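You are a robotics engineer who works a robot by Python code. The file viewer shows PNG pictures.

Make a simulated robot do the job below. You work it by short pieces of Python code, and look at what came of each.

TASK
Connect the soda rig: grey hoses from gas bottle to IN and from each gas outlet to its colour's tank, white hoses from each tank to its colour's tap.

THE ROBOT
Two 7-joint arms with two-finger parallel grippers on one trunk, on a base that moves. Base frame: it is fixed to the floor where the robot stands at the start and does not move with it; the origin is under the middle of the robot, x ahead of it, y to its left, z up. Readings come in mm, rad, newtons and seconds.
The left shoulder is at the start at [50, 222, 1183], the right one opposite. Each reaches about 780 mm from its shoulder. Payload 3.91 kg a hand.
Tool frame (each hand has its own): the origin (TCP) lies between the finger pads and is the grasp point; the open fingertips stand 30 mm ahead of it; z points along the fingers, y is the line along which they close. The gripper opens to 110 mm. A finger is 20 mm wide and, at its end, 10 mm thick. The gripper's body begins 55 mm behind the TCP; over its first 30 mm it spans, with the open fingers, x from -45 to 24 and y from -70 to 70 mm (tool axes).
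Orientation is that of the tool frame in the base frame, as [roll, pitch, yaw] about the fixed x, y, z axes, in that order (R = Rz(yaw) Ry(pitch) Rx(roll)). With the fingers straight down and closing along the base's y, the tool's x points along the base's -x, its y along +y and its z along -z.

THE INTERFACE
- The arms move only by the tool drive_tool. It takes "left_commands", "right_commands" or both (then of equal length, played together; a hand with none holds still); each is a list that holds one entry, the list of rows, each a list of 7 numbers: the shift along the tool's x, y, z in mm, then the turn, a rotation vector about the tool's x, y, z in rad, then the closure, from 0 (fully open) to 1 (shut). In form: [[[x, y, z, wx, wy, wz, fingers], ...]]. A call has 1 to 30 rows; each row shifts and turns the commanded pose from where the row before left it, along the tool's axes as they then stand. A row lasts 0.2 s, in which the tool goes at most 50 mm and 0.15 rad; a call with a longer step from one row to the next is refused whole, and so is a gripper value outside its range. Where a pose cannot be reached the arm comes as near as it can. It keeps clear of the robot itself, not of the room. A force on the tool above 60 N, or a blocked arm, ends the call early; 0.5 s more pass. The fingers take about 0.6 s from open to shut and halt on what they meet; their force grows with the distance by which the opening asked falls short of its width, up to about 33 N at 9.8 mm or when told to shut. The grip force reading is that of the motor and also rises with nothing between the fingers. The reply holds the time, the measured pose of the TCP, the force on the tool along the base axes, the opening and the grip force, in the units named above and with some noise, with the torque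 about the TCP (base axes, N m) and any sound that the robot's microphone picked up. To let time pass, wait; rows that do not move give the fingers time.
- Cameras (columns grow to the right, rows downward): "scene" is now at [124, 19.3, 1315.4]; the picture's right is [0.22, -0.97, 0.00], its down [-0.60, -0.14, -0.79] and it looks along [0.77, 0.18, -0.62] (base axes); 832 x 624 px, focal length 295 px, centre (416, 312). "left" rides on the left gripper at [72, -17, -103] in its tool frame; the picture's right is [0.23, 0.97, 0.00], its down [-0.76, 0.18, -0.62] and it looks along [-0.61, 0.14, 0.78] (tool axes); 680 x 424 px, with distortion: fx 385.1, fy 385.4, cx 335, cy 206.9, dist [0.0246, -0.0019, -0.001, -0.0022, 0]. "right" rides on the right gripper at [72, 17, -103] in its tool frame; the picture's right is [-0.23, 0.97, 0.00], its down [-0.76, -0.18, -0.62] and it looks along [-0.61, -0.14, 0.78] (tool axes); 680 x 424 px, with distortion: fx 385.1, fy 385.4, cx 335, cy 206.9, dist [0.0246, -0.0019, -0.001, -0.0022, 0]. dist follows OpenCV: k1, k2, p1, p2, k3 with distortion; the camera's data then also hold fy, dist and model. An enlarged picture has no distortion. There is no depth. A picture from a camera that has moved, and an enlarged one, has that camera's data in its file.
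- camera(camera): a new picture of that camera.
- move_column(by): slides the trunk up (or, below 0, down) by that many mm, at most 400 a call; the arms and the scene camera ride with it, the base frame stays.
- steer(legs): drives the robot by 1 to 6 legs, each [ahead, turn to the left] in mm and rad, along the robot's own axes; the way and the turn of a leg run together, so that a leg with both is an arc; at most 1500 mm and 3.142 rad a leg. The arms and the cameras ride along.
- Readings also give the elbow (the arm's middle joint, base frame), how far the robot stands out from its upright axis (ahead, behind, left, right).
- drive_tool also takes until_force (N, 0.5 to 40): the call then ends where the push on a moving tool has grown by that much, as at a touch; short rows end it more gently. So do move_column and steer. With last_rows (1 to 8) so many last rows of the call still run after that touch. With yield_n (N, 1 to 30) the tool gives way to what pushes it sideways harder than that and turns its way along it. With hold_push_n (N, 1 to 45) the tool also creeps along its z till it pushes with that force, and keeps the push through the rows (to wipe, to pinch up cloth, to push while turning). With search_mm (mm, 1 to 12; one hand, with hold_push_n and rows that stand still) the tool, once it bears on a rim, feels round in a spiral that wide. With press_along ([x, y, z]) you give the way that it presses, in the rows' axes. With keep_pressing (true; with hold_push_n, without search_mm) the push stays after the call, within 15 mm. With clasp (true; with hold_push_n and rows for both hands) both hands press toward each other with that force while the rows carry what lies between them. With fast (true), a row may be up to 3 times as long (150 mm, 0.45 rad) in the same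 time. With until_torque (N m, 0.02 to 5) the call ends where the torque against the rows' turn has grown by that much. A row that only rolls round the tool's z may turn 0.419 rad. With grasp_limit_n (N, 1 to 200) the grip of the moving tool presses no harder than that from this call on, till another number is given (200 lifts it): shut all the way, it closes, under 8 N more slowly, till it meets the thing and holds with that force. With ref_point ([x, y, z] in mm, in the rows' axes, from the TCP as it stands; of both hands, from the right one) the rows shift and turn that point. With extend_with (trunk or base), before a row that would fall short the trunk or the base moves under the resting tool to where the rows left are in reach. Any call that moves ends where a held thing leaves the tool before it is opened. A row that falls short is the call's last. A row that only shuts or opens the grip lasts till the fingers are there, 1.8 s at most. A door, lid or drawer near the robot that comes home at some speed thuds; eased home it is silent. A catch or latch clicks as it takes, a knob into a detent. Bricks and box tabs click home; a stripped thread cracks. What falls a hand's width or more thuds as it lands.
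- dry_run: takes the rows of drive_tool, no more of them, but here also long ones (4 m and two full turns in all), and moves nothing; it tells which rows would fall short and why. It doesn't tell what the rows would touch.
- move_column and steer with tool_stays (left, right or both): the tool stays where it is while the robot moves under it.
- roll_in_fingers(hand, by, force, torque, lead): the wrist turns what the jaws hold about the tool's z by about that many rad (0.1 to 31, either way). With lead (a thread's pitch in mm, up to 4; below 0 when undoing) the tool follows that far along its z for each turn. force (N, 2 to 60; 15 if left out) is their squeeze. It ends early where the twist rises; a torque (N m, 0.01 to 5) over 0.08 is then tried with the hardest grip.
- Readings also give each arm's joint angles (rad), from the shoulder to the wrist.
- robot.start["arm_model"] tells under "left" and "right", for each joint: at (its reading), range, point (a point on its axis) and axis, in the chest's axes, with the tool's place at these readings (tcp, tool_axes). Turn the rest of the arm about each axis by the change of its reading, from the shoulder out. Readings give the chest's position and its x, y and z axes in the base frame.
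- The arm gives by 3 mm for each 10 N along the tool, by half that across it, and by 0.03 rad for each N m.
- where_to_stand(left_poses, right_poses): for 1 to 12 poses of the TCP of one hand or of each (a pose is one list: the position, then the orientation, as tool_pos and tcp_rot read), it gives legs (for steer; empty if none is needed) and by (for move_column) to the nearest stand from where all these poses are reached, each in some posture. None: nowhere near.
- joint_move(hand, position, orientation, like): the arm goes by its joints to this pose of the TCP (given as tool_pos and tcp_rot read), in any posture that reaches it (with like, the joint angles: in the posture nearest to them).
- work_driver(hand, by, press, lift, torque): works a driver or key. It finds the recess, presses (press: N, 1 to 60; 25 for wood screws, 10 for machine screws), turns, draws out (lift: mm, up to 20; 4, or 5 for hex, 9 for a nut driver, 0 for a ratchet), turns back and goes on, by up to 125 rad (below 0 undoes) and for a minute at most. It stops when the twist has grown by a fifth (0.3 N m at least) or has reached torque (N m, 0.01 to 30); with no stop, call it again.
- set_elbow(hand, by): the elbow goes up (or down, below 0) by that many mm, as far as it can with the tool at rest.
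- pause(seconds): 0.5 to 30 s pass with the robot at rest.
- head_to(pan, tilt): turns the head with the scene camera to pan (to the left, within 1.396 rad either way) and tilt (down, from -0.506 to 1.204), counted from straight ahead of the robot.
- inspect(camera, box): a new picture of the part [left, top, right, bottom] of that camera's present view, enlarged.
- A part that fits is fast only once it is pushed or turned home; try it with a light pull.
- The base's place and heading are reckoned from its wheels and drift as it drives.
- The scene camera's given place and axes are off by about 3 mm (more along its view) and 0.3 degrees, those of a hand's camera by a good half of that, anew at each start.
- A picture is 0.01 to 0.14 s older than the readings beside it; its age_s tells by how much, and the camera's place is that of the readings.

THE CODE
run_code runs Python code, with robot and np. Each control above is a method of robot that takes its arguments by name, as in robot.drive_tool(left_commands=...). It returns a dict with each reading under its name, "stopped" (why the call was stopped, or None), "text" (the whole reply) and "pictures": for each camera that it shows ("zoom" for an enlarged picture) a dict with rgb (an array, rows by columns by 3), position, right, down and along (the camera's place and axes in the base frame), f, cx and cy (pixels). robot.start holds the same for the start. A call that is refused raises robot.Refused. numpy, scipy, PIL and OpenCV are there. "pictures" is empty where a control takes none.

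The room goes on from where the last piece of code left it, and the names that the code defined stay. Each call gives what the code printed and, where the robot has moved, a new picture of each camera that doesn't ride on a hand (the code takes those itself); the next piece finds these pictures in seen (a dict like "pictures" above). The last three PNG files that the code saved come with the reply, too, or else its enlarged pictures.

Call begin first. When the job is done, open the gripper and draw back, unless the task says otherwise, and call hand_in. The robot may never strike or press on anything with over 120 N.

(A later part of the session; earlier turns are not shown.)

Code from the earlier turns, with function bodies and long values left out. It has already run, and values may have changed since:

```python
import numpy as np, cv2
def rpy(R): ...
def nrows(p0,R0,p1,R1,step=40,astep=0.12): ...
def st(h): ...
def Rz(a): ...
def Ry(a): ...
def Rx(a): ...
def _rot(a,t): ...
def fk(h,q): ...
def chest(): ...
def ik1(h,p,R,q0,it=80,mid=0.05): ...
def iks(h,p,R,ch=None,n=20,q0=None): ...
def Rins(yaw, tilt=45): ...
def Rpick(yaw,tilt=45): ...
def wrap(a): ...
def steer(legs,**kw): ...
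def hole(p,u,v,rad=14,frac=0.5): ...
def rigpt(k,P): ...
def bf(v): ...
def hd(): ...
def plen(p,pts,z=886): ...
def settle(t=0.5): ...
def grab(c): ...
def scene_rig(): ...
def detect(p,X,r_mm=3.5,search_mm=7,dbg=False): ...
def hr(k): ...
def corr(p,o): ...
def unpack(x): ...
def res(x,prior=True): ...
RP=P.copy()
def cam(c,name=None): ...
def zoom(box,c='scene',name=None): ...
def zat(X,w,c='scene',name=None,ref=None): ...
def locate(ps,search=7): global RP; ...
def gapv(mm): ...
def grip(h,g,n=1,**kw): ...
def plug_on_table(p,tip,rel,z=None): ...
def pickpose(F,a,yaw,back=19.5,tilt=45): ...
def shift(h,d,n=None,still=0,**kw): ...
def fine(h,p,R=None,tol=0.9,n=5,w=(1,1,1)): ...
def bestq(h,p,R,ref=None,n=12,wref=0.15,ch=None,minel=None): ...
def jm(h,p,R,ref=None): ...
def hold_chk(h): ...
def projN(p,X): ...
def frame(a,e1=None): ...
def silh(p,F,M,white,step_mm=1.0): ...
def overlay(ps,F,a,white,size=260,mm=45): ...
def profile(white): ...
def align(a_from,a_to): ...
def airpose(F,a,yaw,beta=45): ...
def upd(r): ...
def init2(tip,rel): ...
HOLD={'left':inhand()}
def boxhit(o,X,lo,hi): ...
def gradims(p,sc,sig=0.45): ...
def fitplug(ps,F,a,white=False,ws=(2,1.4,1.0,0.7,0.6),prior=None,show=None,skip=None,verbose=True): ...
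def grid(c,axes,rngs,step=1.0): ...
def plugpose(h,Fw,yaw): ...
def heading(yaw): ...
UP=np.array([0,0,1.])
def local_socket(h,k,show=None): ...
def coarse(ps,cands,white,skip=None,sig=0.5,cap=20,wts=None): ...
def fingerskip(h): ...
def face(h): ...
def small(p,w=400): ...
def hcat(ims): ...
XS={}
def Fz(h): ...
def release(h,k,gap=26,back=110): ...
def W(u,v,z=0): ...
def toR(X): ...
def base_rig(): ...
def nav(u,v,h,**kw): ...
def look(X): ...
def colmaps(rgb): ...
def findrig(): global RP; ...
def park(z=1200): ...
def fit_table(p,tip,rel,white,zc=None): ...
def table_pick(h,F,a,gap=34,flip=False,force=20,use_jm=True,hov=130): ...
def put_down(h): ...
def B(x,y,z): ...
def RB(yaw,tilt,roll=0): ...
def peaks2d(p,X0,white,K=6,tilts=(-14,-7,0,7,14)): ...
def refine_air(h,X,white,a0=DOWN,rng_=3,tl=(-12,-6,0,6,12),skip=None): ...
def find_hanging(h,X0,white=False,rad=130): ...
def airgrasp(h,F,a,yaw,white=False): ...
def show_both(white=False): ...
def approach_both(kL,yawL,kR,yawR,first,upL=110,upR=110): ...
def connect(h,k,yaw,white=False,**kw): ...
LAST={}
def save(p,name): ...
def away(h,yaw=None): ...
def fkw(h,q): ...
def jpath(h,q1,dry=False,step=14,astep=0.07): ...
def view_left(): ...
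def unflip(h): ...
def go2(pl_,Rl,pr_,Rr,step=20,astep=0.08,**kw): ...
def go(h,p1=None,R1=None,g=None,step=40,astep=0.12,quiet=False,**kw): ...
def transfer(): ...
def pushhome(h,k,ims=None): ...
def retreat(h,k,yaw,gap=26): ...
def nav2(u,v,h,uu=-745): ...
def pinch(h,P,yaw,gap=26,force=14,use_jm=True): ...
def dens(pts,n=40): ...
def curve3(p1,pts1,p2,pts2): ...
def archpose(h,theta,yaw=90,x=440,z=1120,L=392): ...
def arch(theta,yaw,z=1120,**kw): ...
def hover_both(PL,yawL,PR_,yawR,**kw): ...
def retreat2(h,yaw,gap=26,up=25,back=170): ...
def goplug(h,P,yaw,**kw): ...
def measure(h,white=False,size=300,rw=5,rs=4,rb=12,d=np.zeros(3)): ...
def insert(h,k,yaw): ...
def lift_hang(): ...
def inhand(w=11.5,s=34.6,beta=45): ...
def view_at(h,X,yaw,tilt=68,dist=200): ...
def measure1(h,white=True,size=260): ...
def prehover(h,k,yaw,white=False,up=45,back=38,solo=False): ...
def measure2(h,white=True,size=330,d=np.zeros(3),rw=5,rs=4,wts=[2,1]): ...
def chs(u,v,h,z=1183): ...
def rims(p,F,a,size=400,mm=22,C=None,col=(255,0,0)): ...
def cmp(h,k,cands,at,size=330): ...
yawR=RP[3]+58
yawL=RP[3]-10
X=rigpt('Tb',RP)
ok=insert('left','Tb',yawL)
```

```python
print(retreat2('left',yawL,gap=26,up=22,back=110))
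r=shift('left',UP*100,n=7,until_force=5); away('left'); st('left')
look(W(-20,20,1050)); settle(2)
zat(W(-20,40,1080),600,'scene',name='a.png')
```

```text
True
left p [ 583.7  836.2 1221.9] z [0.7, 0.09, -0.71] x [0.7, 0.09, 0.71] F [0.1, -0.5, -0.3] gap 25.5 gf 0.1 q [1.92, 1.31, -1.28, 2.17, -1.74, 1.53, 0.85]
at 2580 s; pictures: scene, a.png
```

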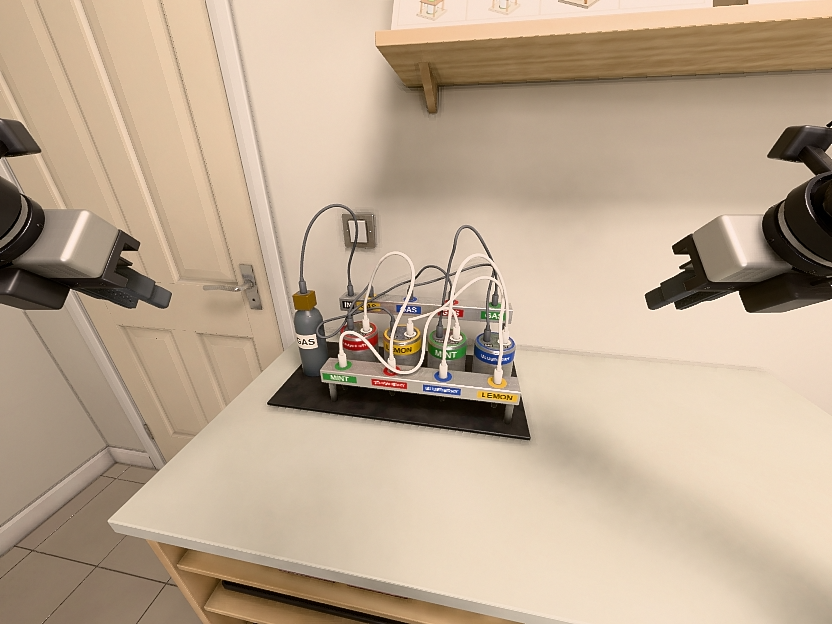

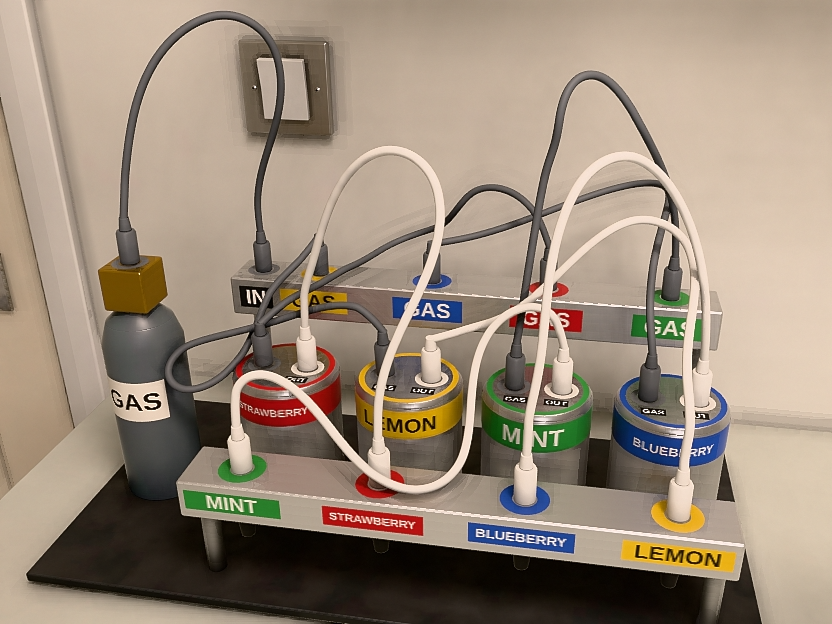

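```python
grip('left',0.0); grip('right',0.0)
keys=['B','IN','My','Mb','Mr','Mg','Gr','Or','Gy','Oy','Gg','Og','Gb','Ob','Tg','Tr','Tb','Ty']
def montage(name):
    ref=cam('scene'); T=[]
    for k in keys:
        im=zat(rigpt(k,RP)+UP*12,80,'scene',ref=ref)['rgb']; im=cv2.resize(im[:,104:728],(210,210),interpolation=cv2.INTER_AREA).copy()
        cv2.putText(im,k,(4,20),cv2.FONT_HERSHEY_SIMPLEX,0.7,(255,0,255),2); T.append(im)
    save(np.vstack([np.hstack(T[i:i+6]) for i in (0,6,12)]),name)
montage('a.png')
```

```text
at 2582 s; pictures: scene, a.png
```

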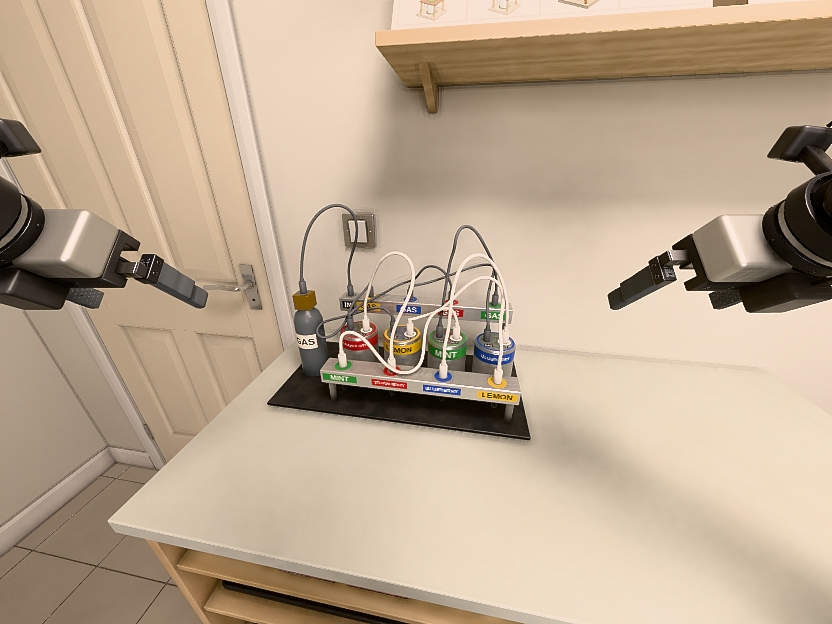

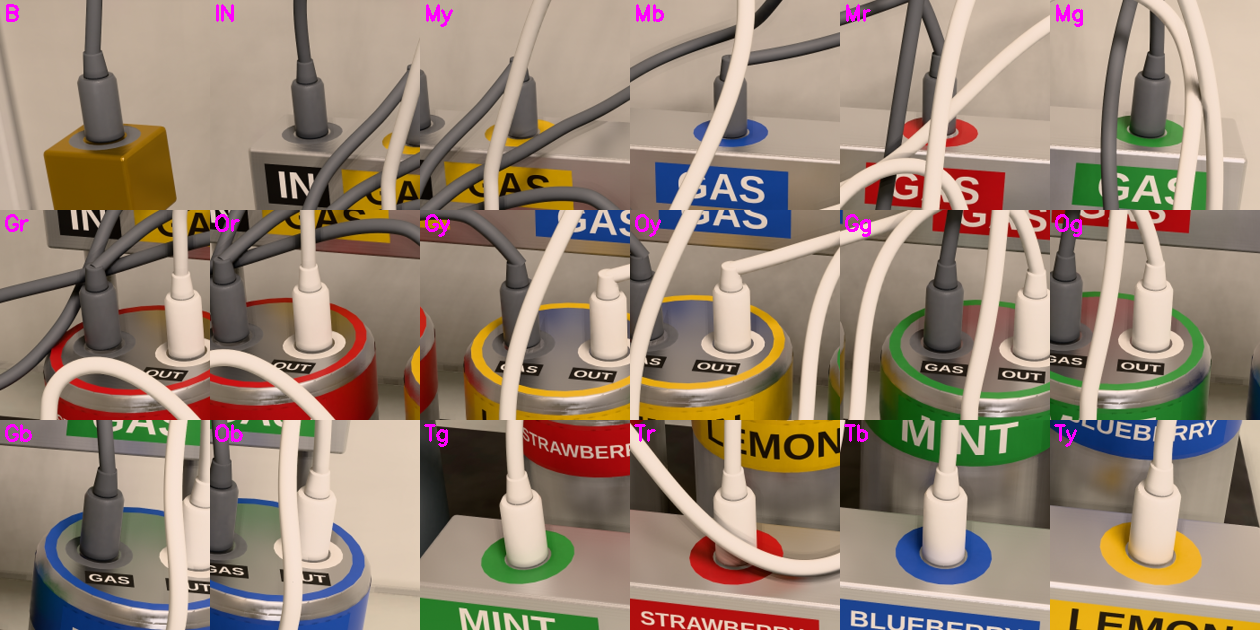

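```python
nav2(-770,110,0,uu=-770)
look(W(-20,20,1050)); settle(3)
ref=cam('scene')
montage('a.png')
zat(W(-20,40,1080),600,'scene',name='b.png'); st('left'); st('right')
```

```text
base [108.8, 473.0, 0.126] chest [110.1, 473.2, 1185.1]
base [118.1, 704.2, -0.057] chest [116.7, 703.2, 1185.1]
in rig frame [-777.1  111.2    0.2]
left p [ 561.6  978.3 1221.8] z [0.7, -0.04, -0.71] x [0.71, -0.04, 0.7] F [-1.1, -0.5, 0.7] gap 109.5 gf 0.1 q [1.92, 1.3, -1.28, 2.17, -1.74, 1.53, 0.86]
right p [ 524.4  380.  1219.5] z [0.71, -0.04, -0.7] x [0.7, -0.04, 0.71] F [-0.3, 0.0, 0.2] gap 109.8 gf 0.1 q [1.34, 1.16, -0.6, 2.19, -1.87, 1.76, 0.81]
at 2598 s; pictures: scene, a.png, b.png
```

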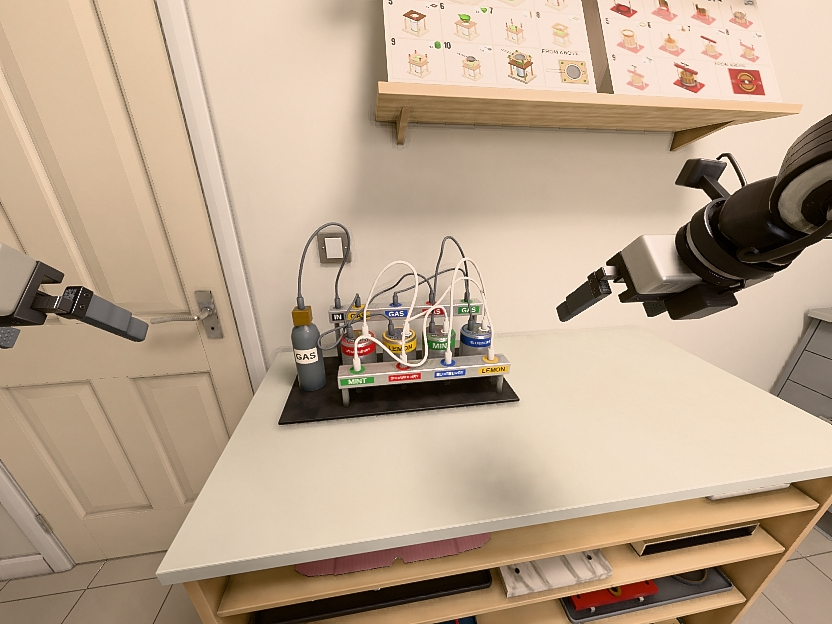

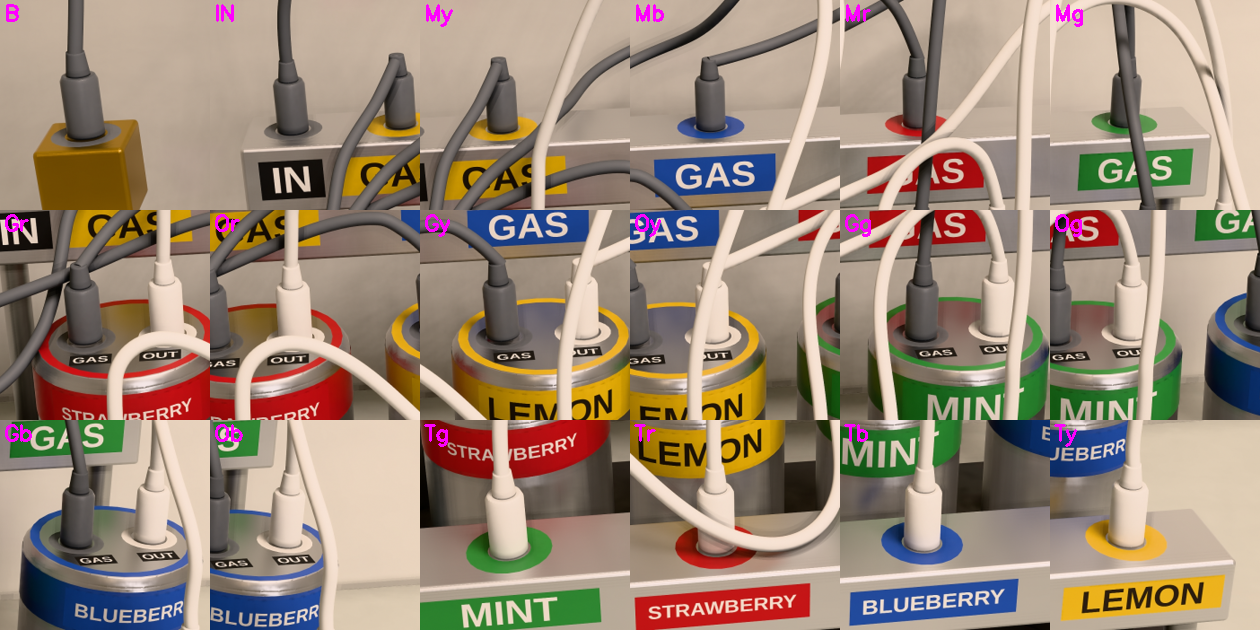

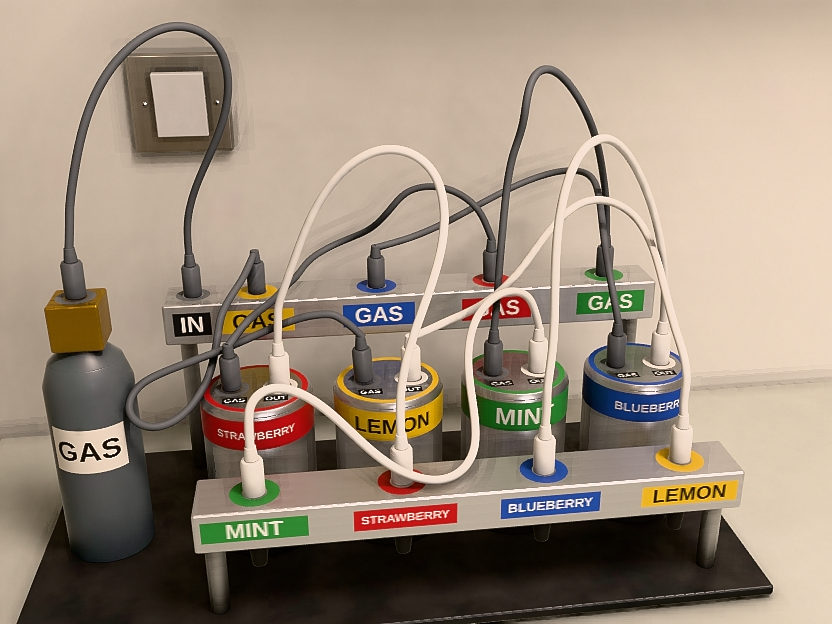

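Request:
hand_in()

```text
Handed in.
```

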